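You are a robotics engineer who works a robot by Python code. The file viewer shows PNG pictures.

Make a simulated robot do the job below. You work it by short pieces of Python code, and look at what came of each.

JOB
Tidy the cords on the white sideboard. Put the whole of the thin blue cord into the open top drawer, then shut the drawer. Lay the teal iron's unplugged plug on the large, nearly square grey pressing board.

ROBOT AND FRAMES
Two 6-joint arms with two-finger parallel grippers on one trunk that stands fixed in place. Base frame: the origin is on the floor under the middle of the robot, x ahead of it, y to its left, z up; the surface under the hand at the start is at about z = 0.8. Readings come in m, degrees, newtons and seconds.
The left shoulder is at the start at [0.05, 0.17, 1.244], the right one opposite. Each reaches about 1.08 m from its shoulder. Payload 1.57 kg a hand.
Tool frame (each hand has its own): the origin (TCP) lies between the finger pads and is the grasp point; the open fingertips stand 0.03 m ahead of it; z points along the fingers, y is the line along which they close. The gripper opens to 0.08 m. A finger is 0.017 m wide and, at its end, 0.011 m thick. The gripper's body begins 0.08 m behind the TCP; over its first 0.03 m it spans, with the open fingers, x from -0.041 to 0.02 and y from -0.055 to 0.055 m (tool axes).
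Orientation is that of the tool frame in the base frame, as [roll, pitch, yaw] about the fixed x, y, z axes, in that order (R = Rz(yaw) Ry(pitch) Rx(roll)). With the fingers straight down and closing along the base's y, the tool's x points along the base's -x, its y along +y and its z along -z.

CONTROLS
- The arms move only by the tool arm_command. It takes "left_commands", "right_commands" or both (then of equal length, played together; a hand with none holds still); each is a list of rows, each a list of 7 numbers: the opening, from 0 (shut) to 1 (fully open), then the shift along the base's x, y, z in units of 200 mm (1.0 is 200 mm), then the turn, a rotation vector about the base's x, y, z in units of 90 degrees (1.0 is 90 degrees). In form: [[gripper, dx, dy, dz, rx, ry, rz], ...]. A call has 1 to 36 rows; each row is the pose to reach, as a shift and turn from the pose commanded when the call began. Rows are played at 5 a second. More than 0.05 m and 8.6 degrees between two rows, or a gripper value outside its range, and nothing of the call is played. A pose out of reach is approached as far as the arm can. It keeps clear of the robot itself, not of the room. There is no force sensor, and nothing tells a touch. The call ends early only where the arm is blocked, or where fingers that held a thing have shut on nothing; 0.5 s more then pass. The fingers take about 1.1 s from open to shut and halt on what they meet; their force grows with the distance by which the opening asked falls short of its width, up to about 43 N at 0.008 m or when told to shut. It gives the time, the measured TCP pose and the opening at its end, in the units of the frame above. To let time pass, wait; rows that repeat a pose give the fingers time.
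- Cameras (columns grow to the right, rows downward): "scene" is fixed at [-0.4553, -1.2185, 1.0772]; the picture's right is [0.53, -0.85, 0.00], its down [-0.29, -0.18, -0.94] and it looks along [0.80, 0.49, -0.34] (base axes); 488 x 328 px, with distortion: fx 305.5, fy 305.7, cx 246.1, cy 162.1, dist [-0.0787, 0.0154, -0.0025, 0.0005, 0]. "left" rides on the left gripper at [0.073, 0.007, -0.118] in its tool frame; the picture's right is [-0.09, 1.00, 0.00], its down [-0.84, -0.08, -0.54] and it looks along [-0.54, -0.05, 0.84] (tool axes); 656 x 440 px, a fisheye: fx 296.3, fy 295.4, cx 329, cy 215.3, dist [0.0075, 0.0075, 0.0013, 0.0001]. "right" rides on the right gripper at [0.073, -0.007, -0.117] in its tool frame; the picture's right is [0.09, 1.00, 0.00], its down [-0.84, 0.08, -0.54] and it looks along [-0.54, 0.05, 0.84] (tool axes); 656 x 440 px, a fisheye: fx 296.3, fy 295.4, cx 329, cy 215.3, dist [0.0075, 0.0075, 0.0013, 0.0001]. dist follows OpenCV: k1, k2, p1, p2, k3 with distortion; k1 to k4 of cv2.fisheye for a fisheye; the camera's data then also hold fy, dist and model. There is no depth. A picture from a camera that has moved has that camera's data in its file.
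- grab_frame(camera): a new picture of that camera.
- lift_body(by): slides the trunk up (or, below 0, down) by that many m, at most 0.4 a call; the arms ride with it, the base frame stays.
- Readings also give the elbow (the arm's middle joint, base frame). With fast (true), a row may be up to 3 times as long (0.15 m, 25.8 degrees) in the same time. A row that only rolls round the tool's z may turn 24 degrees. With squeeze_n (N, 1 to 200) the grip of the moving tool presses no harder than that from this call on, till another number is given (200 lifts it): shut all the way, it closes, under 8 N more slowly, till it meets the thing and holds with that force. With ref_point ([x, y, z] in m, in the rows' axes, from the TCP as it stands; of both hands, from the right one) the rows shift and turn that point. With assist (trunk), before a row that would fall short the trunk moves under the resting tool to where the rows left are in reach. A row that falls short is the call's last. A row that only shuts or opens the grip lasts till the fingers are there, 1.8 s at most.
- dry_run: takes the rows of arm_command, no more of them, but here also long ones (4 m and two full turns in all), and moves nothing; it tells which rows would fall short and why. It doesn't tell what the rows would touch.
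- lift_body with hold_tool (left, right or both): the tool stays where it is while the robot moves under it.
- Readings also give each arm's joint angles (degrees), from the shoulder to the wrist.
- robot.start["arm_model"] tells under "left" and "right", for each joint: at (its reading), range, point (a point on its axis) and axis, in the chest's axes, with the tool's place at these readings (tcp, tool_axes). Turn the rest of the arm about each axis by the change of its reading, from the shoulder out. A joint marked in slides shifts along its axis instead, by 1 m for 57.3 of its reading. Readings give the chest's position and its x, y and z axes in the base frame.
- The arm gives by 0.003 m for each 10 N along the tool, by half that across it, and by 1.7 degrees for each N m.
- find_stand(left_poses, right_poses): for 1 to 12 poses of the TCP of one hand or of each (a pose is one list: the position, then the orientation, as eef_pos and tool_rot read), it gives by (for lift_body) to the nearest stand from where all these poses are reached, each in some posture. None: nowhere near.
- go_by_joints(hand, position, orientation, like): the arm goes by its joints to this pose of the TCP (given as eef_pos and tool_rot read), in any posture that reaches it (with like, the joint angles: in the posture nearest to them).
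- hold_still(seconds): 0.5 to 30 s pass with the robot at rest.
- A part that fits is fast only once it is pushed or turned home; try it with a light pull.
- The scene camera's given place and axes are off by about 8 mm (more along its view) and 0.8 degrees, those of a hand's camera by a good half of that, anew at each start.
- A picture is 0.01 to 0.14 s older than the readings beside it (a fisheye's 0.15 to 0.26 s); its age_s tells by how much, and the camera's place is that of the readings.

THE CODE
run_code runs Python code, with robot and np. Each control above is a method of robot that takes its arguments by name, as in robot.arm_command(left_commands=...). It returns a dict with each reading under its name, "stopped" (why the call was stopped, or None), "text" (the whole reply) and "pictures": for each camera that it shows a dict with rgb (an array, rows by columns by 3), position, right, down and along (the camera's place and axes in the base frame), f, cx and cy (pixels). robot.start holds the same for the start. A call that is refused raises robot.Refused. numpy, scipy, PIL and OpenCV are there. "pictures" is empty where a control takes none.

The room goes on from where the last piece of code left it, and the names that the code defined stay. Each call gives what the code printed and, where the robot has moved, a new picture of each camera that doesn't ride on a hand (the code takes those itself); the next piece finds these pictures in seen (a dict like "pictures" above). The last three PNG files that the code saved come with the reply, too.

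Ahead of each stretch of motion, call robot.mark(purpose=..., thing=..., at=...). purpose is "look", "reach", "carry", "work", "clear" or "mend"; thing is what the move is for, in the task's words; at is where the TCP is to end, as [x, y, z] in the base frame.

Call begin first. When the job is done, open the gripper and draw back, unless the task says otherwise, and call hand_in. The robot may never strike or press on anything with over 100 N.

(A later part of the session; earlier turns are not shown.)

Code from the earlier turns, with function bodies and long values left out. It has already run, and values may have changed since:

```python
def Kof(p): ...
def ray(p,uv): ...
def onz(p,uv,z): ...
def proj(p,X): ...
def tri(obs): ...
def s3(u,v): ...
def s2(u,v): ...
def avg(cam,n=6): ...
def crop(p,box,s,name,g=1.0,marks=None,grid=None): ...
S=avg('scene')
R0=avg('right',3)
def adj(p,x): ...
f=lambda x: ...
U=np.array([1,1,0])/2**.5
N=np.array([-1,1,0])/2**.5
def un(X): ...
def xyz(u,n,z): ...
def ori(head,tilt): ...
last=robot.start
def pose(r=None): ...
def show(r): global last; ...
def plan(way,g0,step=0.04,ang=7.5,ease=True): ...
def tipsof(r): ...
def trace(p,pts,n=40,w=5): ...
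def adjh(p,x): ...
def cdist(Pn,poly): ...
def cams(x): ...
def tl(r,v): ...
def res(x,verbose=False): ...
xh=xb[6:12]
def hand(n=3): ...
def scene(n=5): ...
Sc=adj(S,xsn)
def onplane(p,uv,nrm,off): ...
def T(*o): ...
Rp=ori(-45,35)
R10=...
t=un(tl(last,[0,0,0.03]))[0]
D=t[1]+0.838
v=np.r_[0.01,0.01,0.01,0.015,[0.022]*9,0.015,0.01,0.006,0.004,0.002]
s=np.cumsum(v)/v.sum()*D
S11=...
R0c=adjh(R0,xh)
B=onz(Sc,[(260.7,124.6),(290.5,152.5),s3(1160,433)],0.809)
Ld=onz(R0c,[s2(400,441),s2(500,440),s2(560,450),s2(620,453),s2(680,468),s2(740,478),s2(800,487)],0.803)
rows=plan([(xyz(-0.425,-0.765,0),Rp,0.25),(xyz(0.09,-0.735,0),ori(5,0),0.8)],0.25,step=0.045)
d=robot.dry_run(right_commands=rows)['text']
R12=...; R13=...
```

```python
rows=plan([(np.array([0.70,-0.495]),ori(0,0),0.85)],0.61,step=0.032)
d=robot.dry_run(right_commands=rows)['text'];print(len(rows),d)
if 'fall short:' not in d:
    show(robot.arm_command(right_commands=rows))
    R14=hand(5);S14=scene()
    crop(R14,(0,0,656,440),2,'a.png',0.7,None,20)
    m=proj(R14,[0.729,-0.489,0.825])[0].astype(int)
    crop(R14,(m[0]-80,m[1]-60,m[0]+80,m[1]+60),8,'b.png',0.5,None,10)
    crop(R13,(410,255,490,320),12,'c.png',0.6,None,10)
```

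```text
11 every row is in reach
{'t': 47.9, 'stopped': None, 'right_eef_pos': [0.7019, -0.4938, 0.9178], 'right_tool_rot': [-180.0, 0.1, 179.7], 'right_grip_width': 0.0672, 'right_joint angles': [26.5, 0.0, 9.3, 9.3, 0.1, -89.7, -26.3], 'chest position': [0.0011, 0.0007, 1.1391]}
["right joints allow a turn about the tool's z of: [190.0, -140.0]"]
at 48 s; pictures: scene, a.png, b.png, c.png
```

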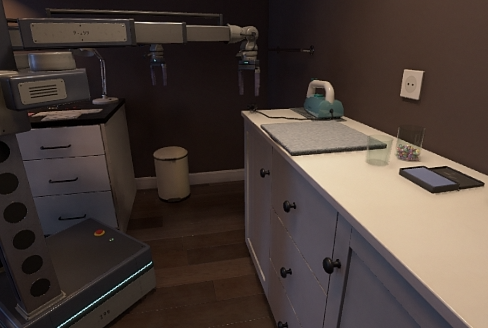

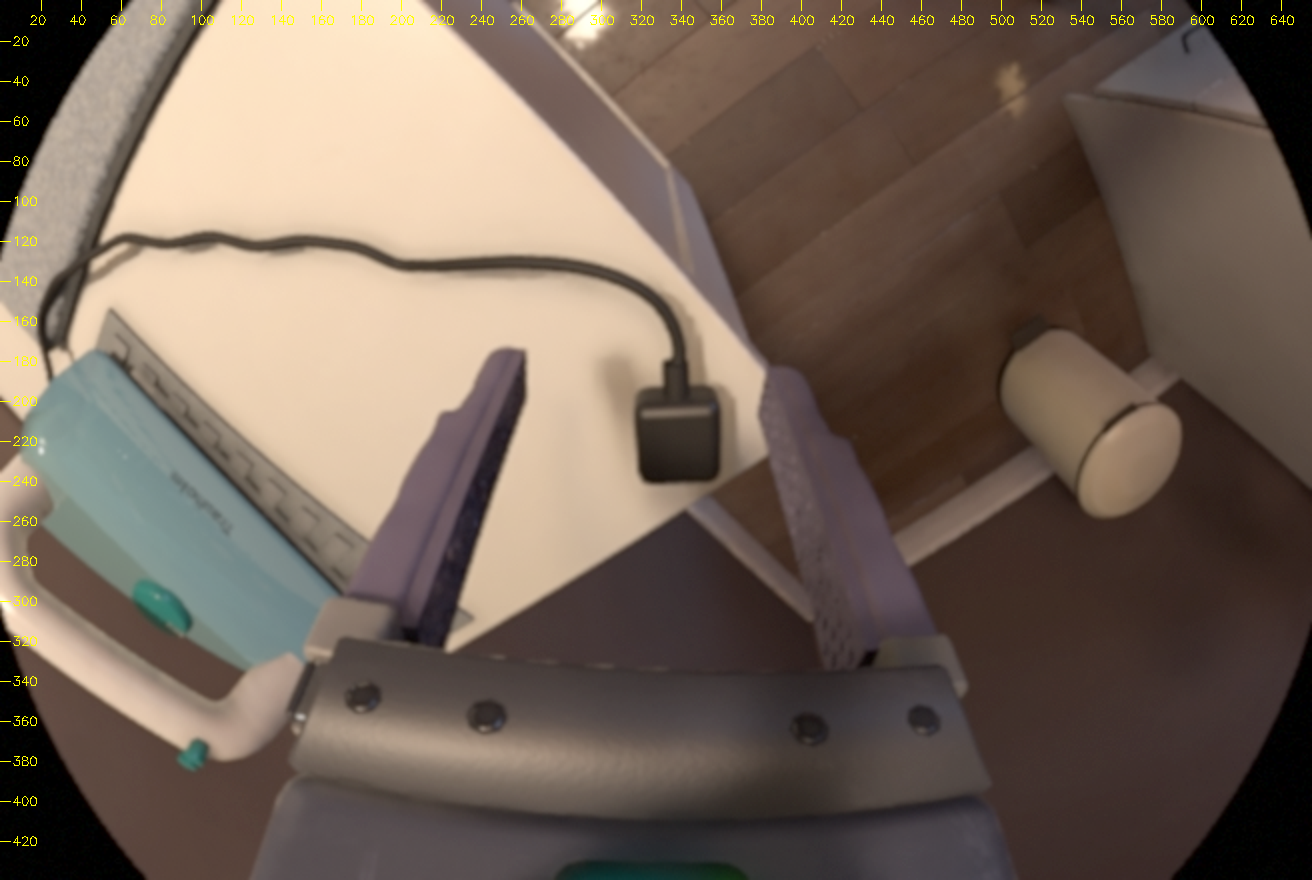

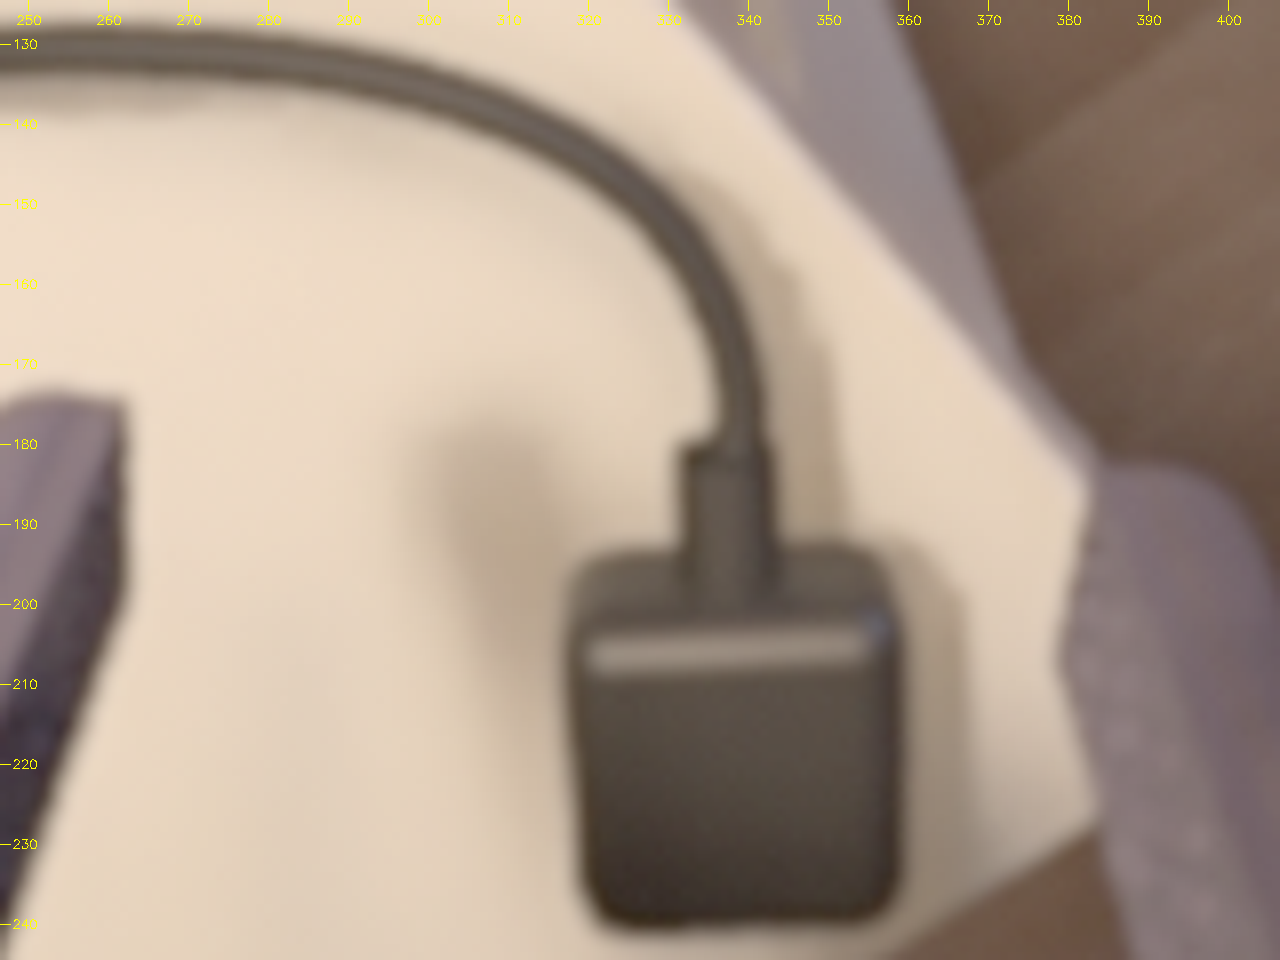

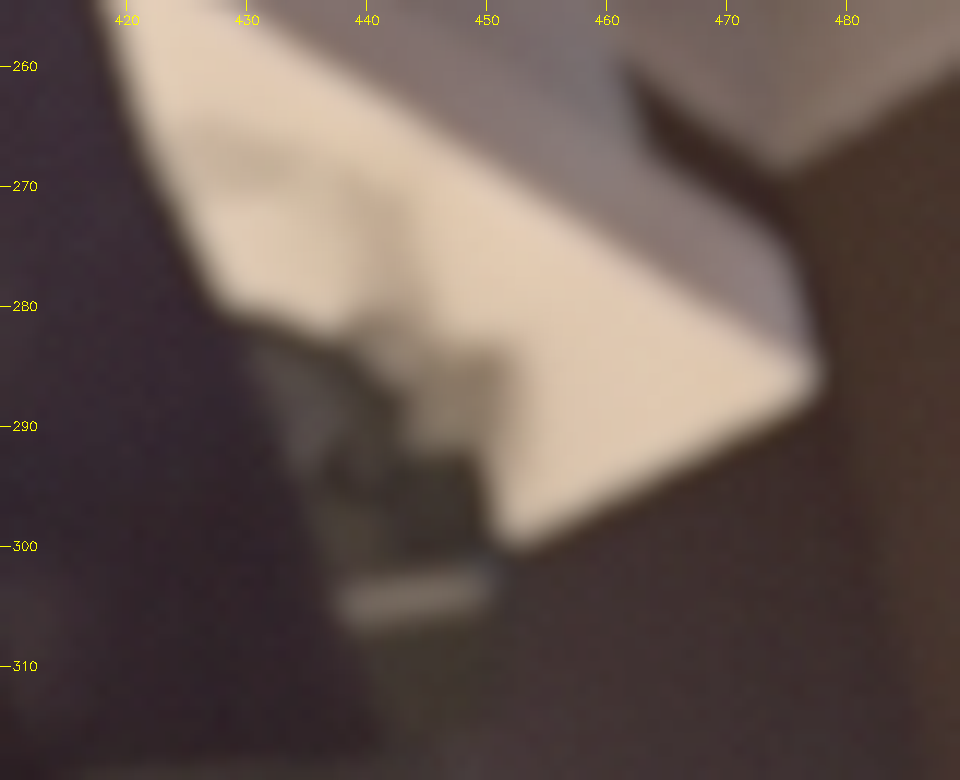

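```python
print('top near edge',tri([(R14,(337.5,205.5)),(R13,(443.5,304.3)),(R10,(597.8,329.8))]))
print('relief end',tri([(R14,(337.5,181)),(R13,(438.5,293))]))
print('low near right corner',tri([(R14,(356,193.5)),(R13,(449,292.5))]))
print('pins',onz(R10,[(592.8,313),(600.6,311)],0.802), onplane(R10,[(592.8,313),(600.6,311),(593.5,321.5),(601.2,320)],np.array([1,0,0.]),0.745))
for z in(0.825,0.835,0.843): print(z,onz(R14,[(317,205),(359.5,203),(319,237),(358.5,236),(339,240.5)],z))
print('scene',onplane(Sc,[(246.5,106),(256.5,106),(251,102.3),(251,109.3),(249.7,112),(252.7,112)],np.array([1,0,0.]),0.745))
print('R0',onz(R0c,[(398,268),(396.5,290),(404,276)],0.84))
Ld=np.r_[onz(R14,[s2(679,360),s2(670,315)],0.828),onz(R14,[s2(630,282),s2(560,263)],0.818),onz(R14,[s2(480,263),s2(405,264),s2(340,244),s2(265,246),s2(210,237),s2(125,238)],0.803),onz(R14,[s2(70,270),s2(45,320)],0.812)]
print(un(Ld),np.cumsum(np.linalg.norm(np.diff(Ld,axis=0),axis=1)))
print('inlet',T((Sc,(331,110.5)),(R14,s2(50,385))))
```

```text
top near edge (array([ 0.7397, -0.4818,  0.8352]), [0.0018781239193770922, 0.0042814397433688185, 0.005401604764827096])
relief end (array([ 0.7265, -0.4832,  0.8216]), [0.002052209778382239, 0.002052209778382159])
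low near right corner (array([ 0.7402, -0.4652,  0.8144]), [0.0015690953347142558, 0.0015690953347142667])
pins [[ 0.0102 -0.6048  0.802 ]
 [ 0.0053 -0.6048  0.802 ]] [[ 0.745  -0.4948  0.7961]
 [ 0.745  -0.4752  0.7951]
 [ 0.745  -0.4951  0.8156]
 [ 0.745  -0.476   0.8156]]
0.825 [[ 0.7477 -0.4961  0.825 ]
 [ 0.7429 -0.4613  0.825 ]
 [ 0.7805 -0.4922  0.825 ]
 [ 0.7766 -0.4573  0.825 ]
 [ 0.7829 -0.4741  0.825 ]]
0.835 [[ 0.7418 -0.4963  0.835 ]
 [ 0.7372 -0.4631  0.835 ]
 [ 0.7731 -0.4925  0.835 ]
 [ 0.7693 -0.4593  0.835 ]
 [ 0.7754 -0.4753  0.835 ]]
0.843 [[ 0.7371 -0.4964  0.843 ]
 [ 0.7327 -0.4645  0.843 ]
 [ 0.7671 -0.4928  0.843 ]
 [ 0.7636 -0.4609  0.843 ]
 [ 0.7694 -0.4762  0.843 ]]
scene [[ 0.745  -0.4556  0.8265]
 [ 0.745  -0.5094  0.8314]
 [ 0.745  -0.4801  0.8457]
 [ 0.745  -0.48    0.8135]
 [ 0.745  -0.4729  0.8003]
 [ 0.745  -0.4891  0.8019]]
R0 [[ 0.7179 -0.5065  0.84  ]
 [ 0.7628 -0.4978  0.84  ]
 [ 0.7331 -0.4936  0.84  ]]
[[ 0.1706 -0.8501  0.828 ]
 [ 0.1538 -0.8408  0.828 ]
 [ 0.1365 -0.846   0.818 ]
 [ 0.113  -0.861   0.818 ]
 [ 0.0918 -0.8905  0.803 ]
 [ 0.0685 -0.9153  0.803 ]
 [ 0.04   -0.9306  0.803 ]
 [ 0.0106 -0.9595  0.803 ]
 [-0.0173 -0.9788  0.803 ]
 [-0.0646 -1.0206  0.803 ]
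 [-0.0879 -1.0608  0.812 ]
 [-0.0968 -1.1109  0.812 ]] [0.0192 0.0399 0.0677 0.107  0.141  0.1734 0.2146 0.2485 0.3116 0.3589
 0.4099]
inlet (array([-0.0664, -1.1314,  0.8368]), 0.0074)
at 48 s; pictures: none, as the robot has not moved
```

```python
robot.mark(purpose='reach',thing="teal iron's plug",at=[0.753,-0.478,0.839])
rows=plan([(np.array([0.753,-0.478]),ori(7.5,0),0.8)],0.85,step=0.03)
show(robot.arm_command(right_commands=rows))
R15=hand()
show(robot.lift_body(by=float(0.839-pose()[0][2])))
R16=hand();S16=scene()
crop(R15,(240,90,410,230),6,'c.png',0.5,None,10)
crop(R16,(220,120,430,280),6,'a.png',0.5,None,10)
crop(S16,(222,75,295,130),14,'b.png',0.5,None,5)
```

```text
{'t': 49.4, 'stopped': None, 'right_eef_pos': [0.7525, -0.4791, 0.9175], 'right_tool_rot': [179.9, 0.0, -172.1], 'right_grip_width': 0.0642, 'right_joint angles': [23.8, 0.0, 10.5, 10.5, 0.1, -90.0, -31.7], 'chest position': [0.0012, 0.0007, 1.1391]}
["right joints allow a turn about the tool's z of: [200.0, -140.0]"]
{'t': 50.9, 'stopped': None, 'right_eef_pos': [0.7522, -0.4789, 0.8401], 'right_tool_rot': [179.9, 0.0, -172.2], 'right_grip_width': 0.0642, 'right_joint angles': [23.8, 0.0, 10.5, 10.5, 0.1, -90.0, -31.6], 'chest position': [0.0004, -0.0005, 1.059]}
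at 51 s; pictures: scene, c.png, a.png, b.png
```

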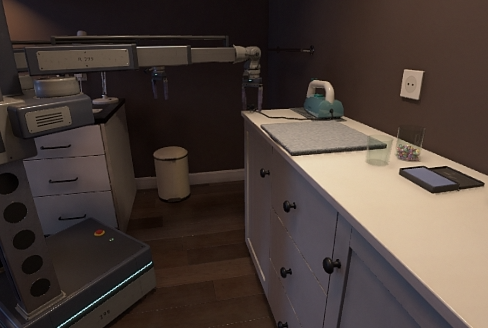

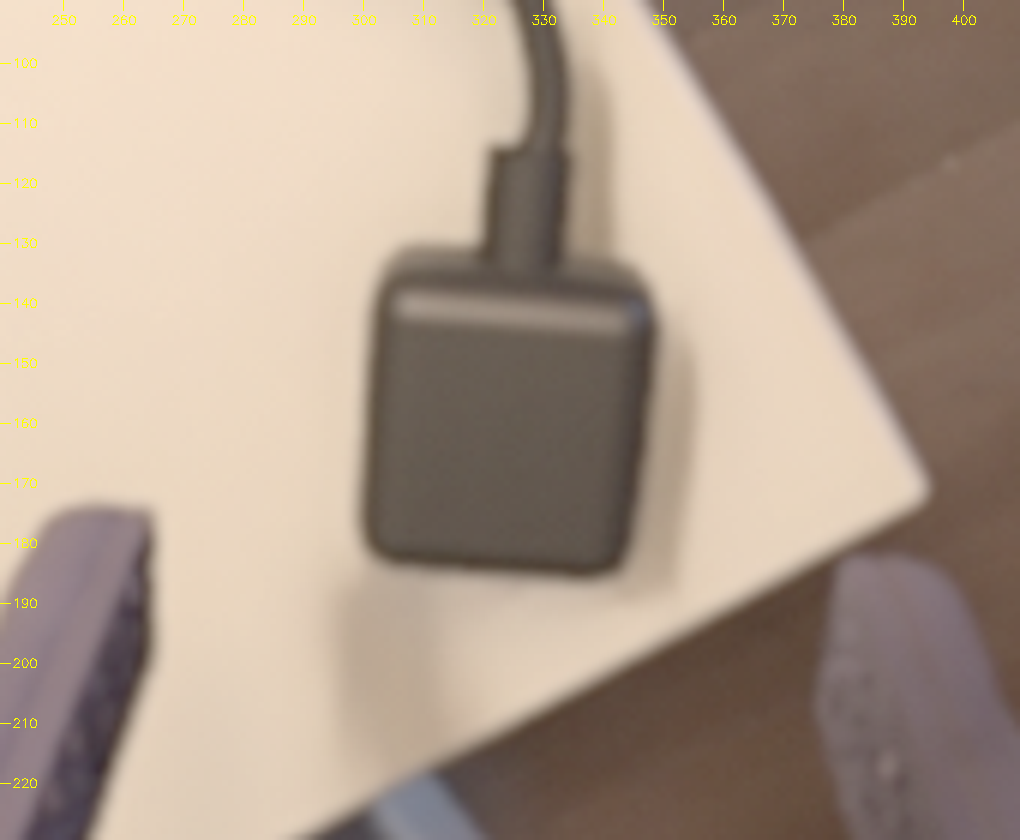

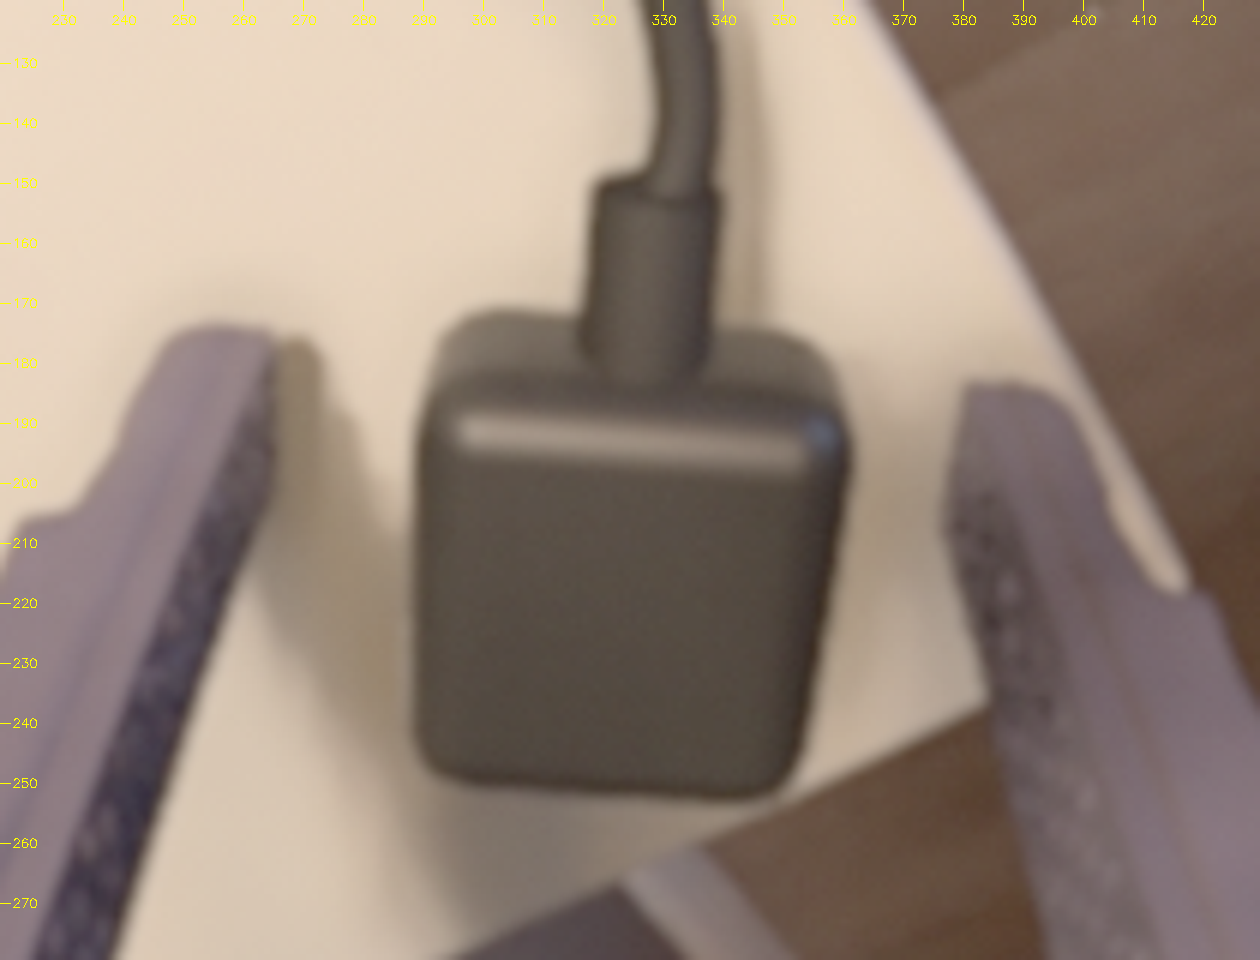

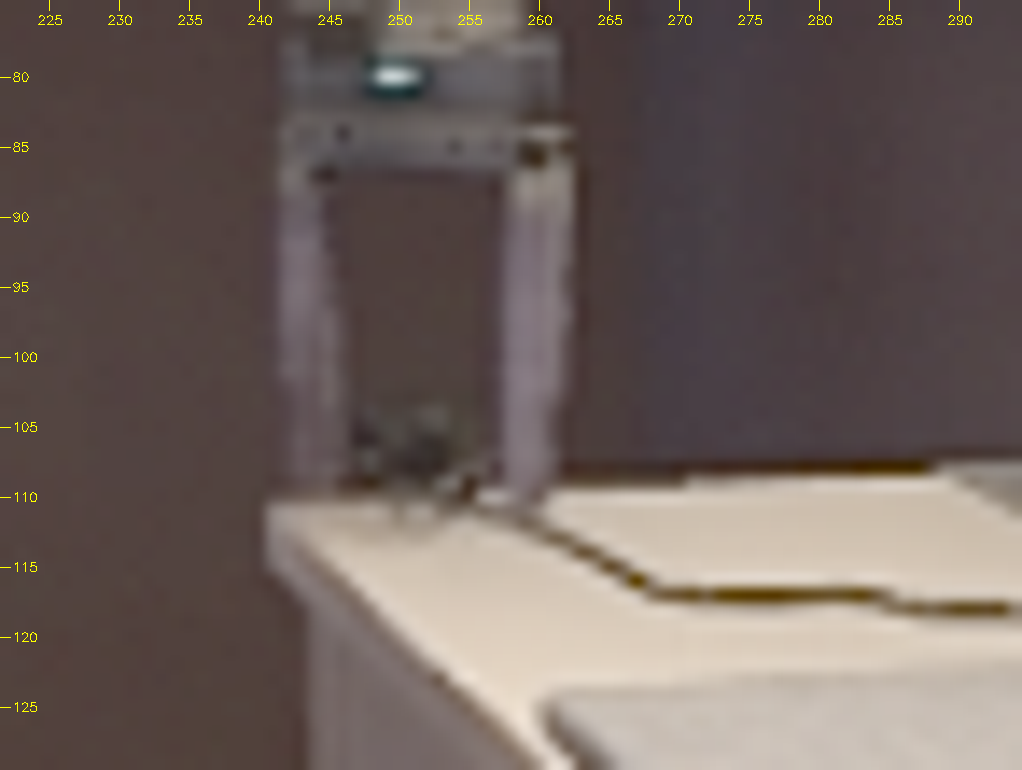

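```python
print('near edge',tri([(R15,(325.5,141.5)),(R16,(325,193.5)),(R14,(337.5,205.5))]),'far edge',tri([(R15,(322,184.5)),(R16,(321,252)),(R14,(339,240.8))]))
show(robot.arm_command(right_commands=[[0,0,0,0,0,0,0]],squeeze_n=20))
zg=pose()[0][2]; cg=last['chest position'][2]
R17=hand(1)
if 0.028<last['right_grip_width']<0.038:
    robot.mark(purpose='carry',thing="teal iron's plug",at=[float(v) for v in xyz(-0.295,-0.965,0.85)])
    show(robot.lift_body(by=0.10))
R18=hand();S18=scene()
crop(R18,(0,0,656,440),2,'a.png',0.7,None,20)
crop(S18,(222,55,400,165),7,'b.png',0.6,None,10)
```

```text
near edge (array([ 0.739 , -0.4811,  0.8375]), [0.0010909223486092942, 0.0007974944115021319, 0.000822776934914272]) far edge (array([ 0.7714, -0.4763,  0.8402]), [0.0011837777992500817, 0.0008077282763964295, 0.0005288661910272683])
{'t': 53.2, 'stopped': None, 'right_eef_pos': [0.7523, -0.4793, 0.8399], 'right_tool_rot': [179.9, 0.0, -172.2], 'right_grip_width': 0.0353, 'right_joint angles': [23.8, 0.0, 10.5, 10.5, 0.0, -90.0, -31.7], 'chest position': [0.0006, -0.0005, 1.059]}
["right joints allow a turn about the tool's z of: [200.0, -140.0]"]
{'t': 55.0, 'stopped': None, 'right_eef_pos': [0.7514, -0.4794, 0.9385], 'right_tool_rot': [179.9, 0.0, -172.0], 'right_grip_width': 0.0353, 'right_joint angles': [23.8, 0.0, 10.5, 10.5, 0.1, -90.0, -31.7], 'chest position': [0.001, -0.0002, 1.1609]}
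at 55 s; pictures: scene, a.png, b.png
```

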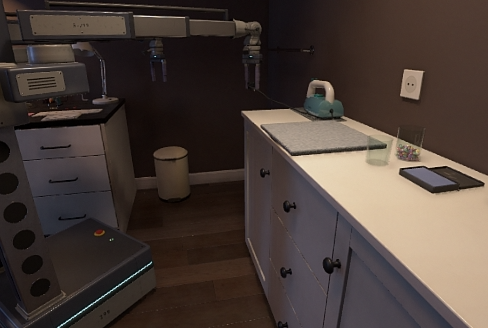

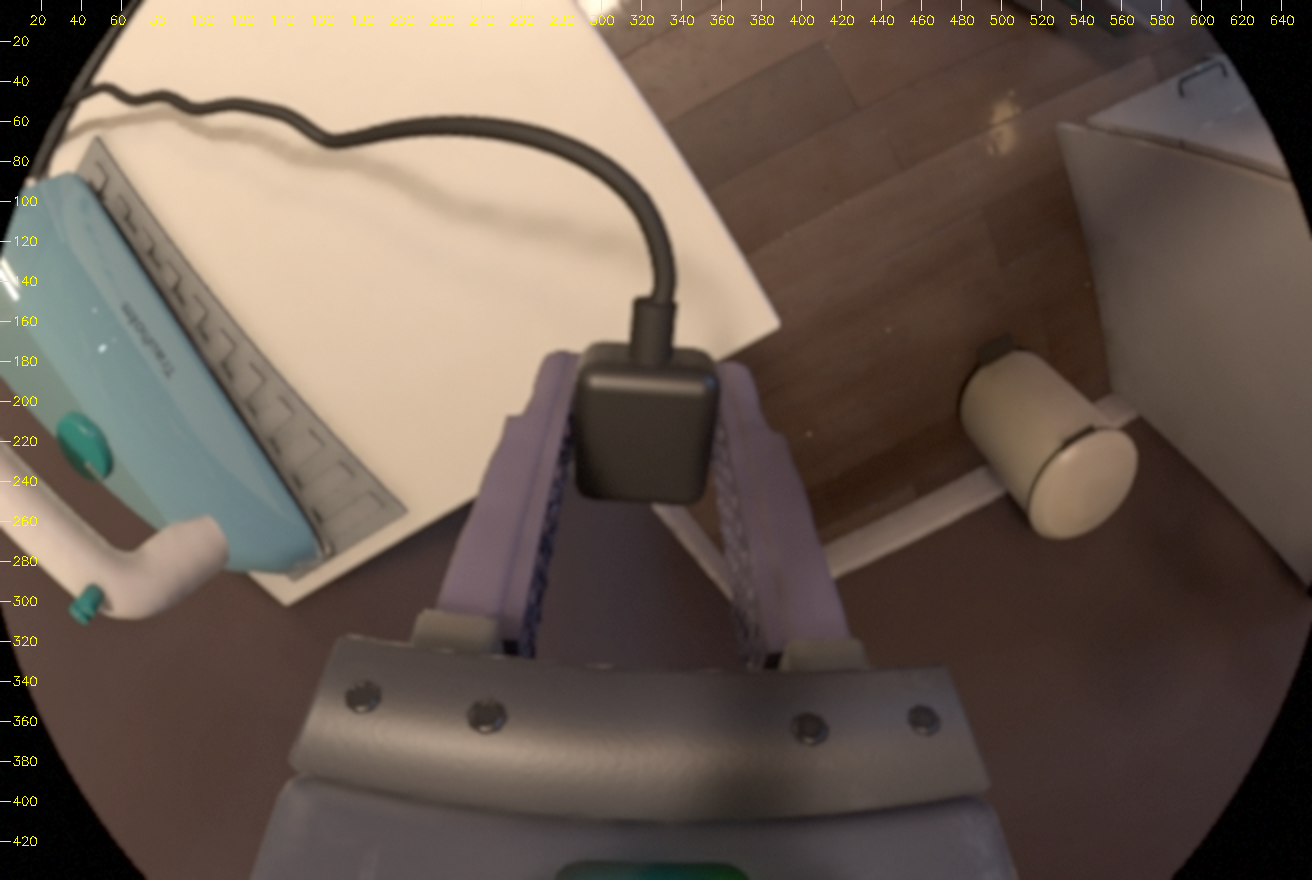

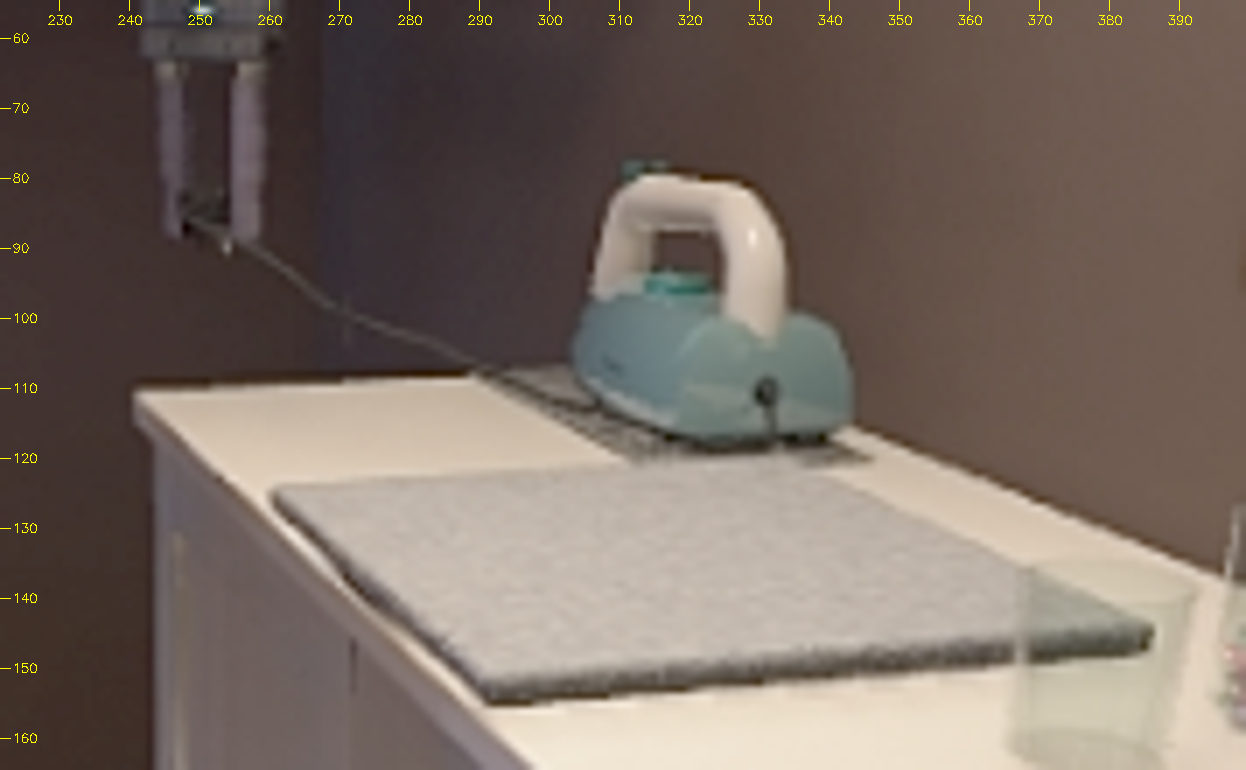

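```python
rows=plan([(xyz(0.02,-0.84,0),ori(40,0),0),(xyz(-0.16,-0.865,0),ori(74,0),0),(xyz(-0.29,-0.96,0),ori(103,0),0)],0,step=0.03,ang=6)
d=robot.dry_run(right_commands=rows)['text'];print(len(rows),d)
if 'fall short:' not in d:
    show(robot.arm_command(right_commands=rows))
    R19=hand();S19=scene()
    crop(R19,(0,0,656,440),2,'a.png',0.7,None,20)
    crop(S19,(222,55,400,165),7,'b.png',0.6,None,10)
```

```text
20 every row is in reach
{'t': 60.2, 'stopped': None, 'right_eef_pos': [0.4746, -0.883, 0.9394], 'right_tool_rot': [179.9, 0.2, -77.4], 'right_grip_width': 0.0353, 'right_joint angles': [59.2, 0.0, 12.3, 12.3, 0.1, -90.2, -161.8], 'chest position': [0.0004, -0.0012, 1.1596]}
["right joints allow a turn about the tool's z of: [330.0, -10.0]"]
at 60 s; pictures: scene, a.png, b.png
```

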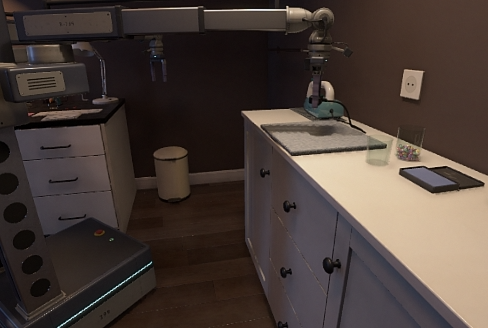

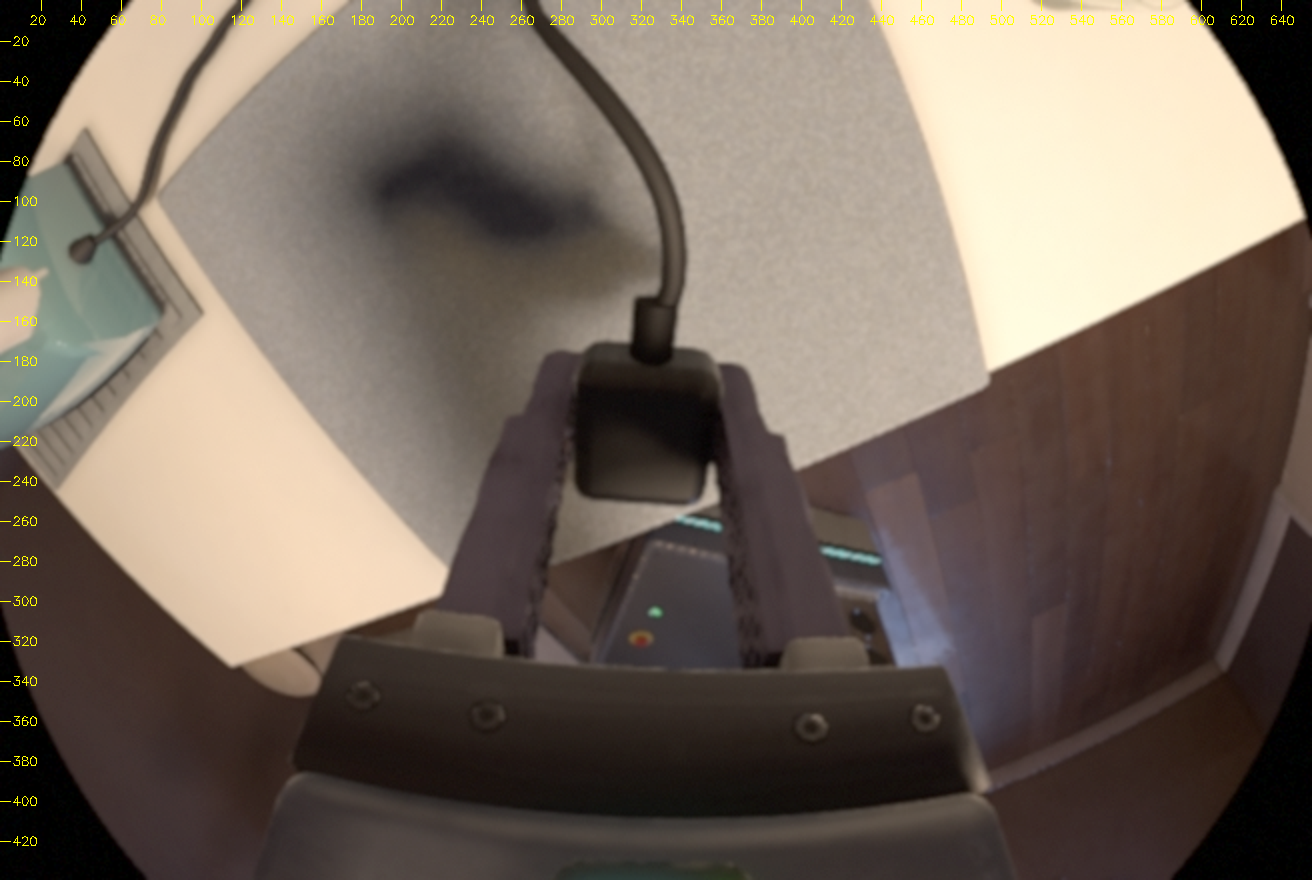

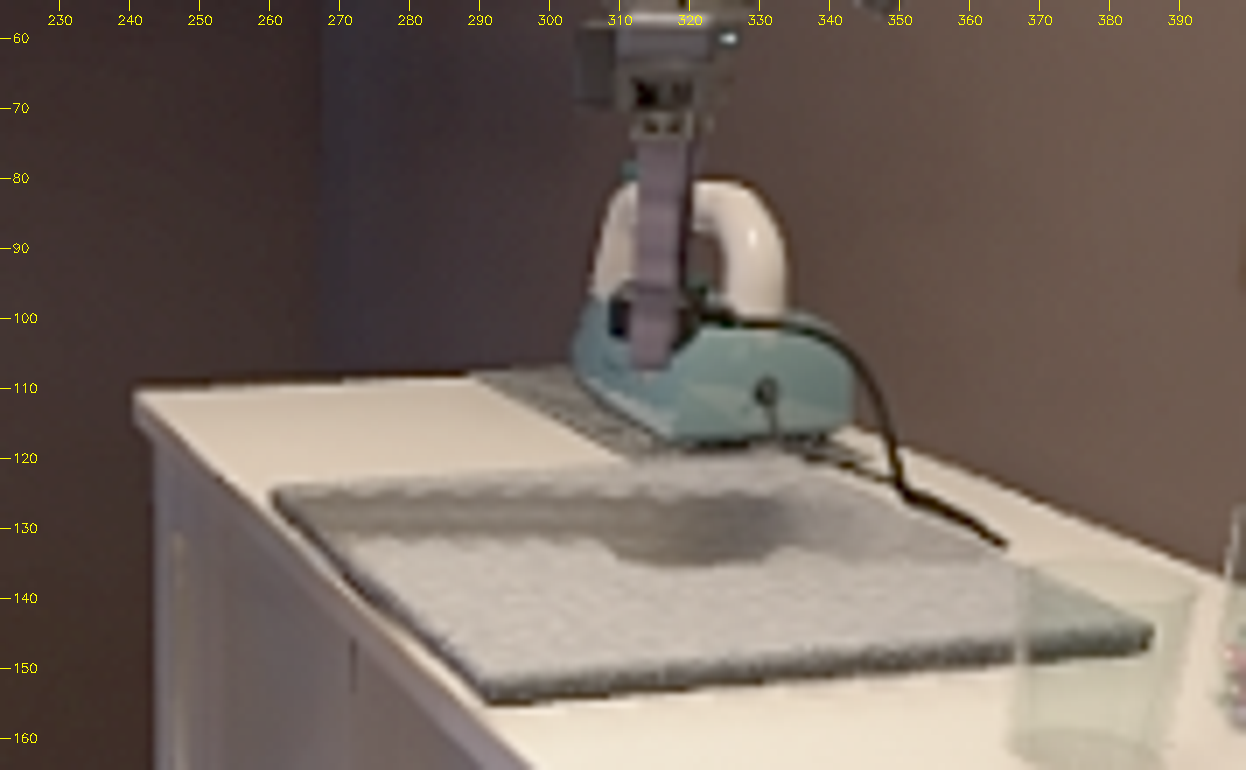

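```python
show(robot.lift_body(by=-0.0895))
R20=hand();S20=scene()
crop(R20,(0,0,656,440),2,'a.png',0.7,None,20)
crop(S20,(270,85,400,165),10,'b.png',0.6,None,10)
```

```text
{'t': 61.8, 'stopped': None, 'right_eef_pos': [0.474, -0.8829, 0.8517], 'right_tool_rot': [180.0, 0.1, -77.1], 'right_grip_width': 0.0353, 'right_joint angles': [59.3, 0.0, 12.3, 12.3, 0.1, -90.1, -162.2], 'chest position': [-0.0004, -0.0004, 1.0721]}
at 62 s; pictures: scene, a.png, b.png
```

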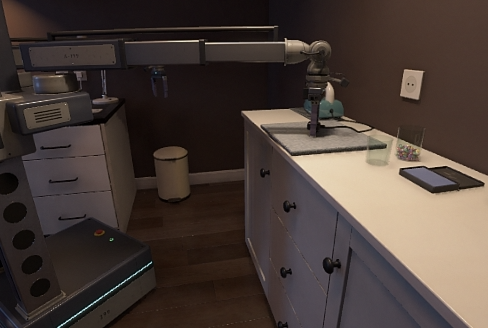

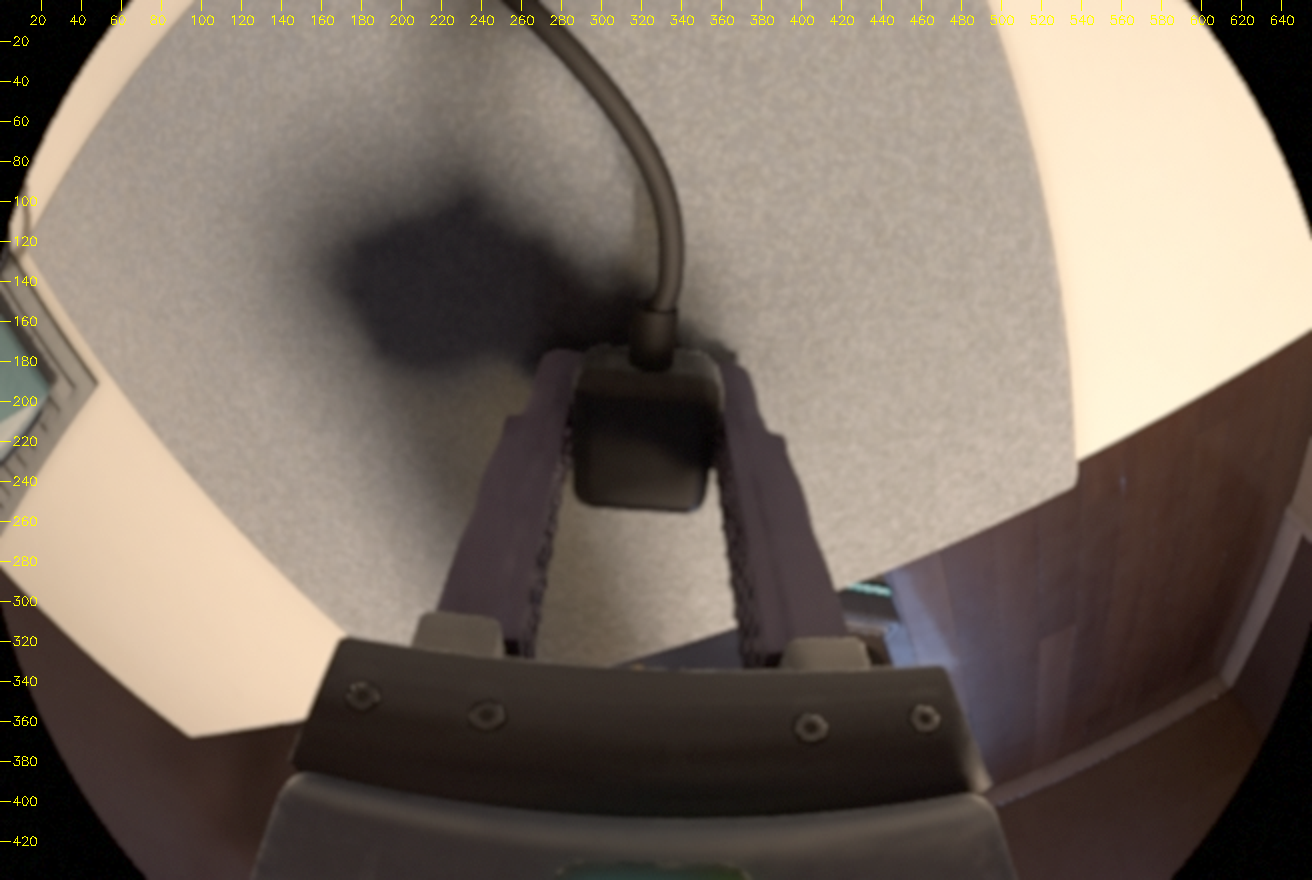

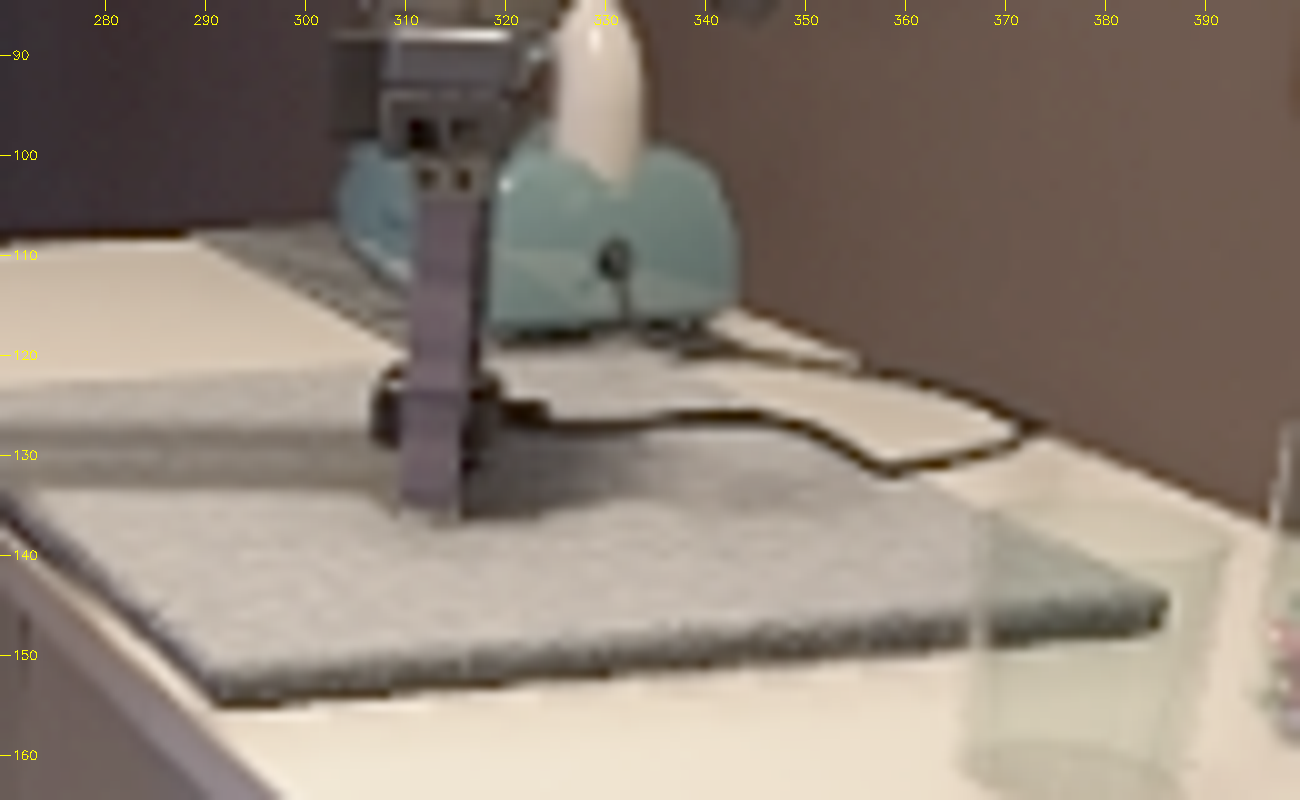

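```python
robot.mark(purpose='clear',thing="teal iron's plug",at=[0.474,-0.883,1.02])
show(robot.arm_command(right_commands=[[g,0,0,0,0,0,0] for g in (0.55,0.95)]))
R21=hand();S21=scene()
crop(R21,(0,0,656,440),2,'a.png',0.7,None,20)
crop(S21,(270,85,400,165),10,'b.png',0.6,None,10)
```

```text
{'t': 63.3, 'stopped': None, 'right_eef_pos': [0.4749, -0.8836, 0.8498], 'right_tool_rot': [180.0, 0.2, -77.2], 'right_grip_width': 0.0763, 'right_joint angles': [59.3, 0.0, 12.3, 12.3, 0.1, -90.2, -162.2], 'chest position': [0.0013, -0.0004, 1.0701]}
["right joints allow a turn about the tool's z of: [330.0, -10.0]"]
at 63 s; pictures: scene, a.png, b.png
```

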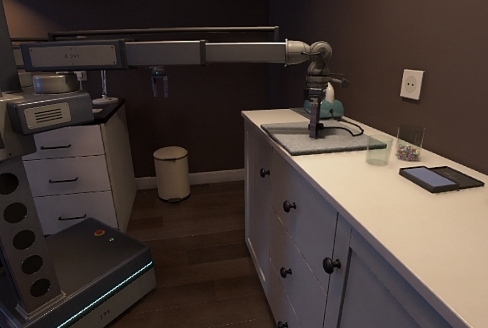

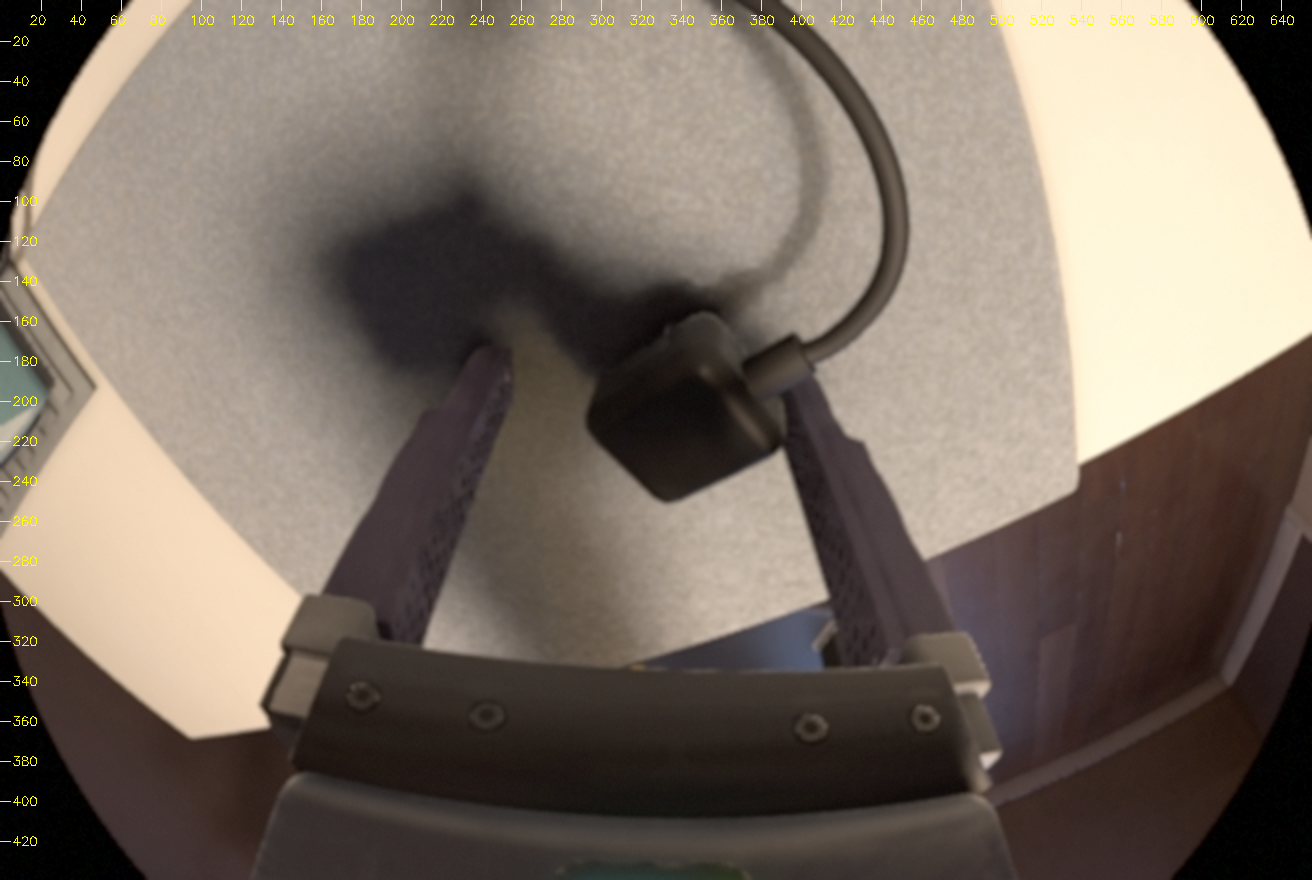

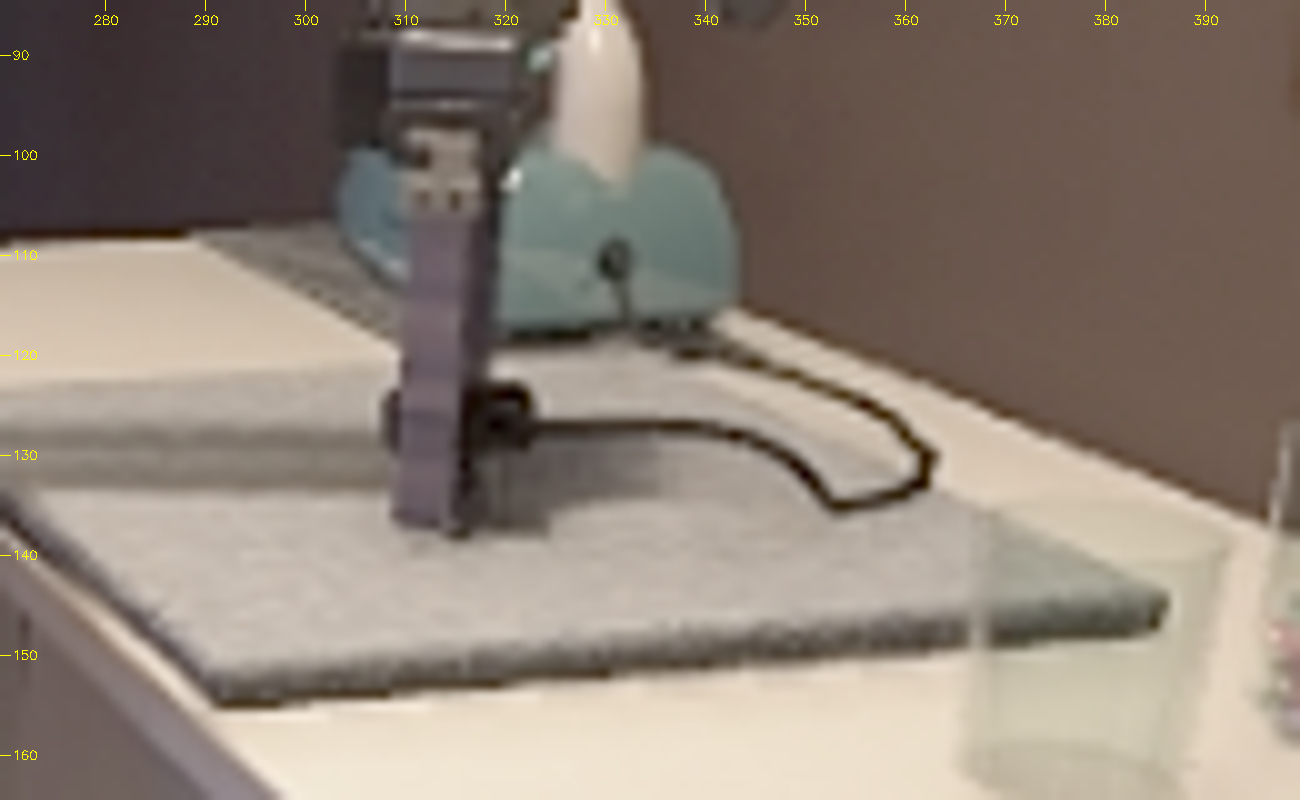

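```python
show(robot.lift_body(by=0.17))
R22=hand();S22=scene()
crop(R22,(0,0,656,440),2,'a.png',0.7,None,20)
crop(S22,(250,75,400,165),9,'b.png',0.6,None,10)
```

```text
{'t': 65.8, 'stopped': None, 'right_eef_pos': [0.4745, -0.885, 1.0208], 'right_tool_rot': [180.0, 0.2, -77.2], 'right_grip_width': 0.0763, 'right_joint angles': [59.2, 0.0, 12.3, 12.3, 0.0, -90.2, -162.2], 'chest position': [0.0007, -0.002, 1.24]}
at 66 s; pictures: scene, a.png, b.png
```

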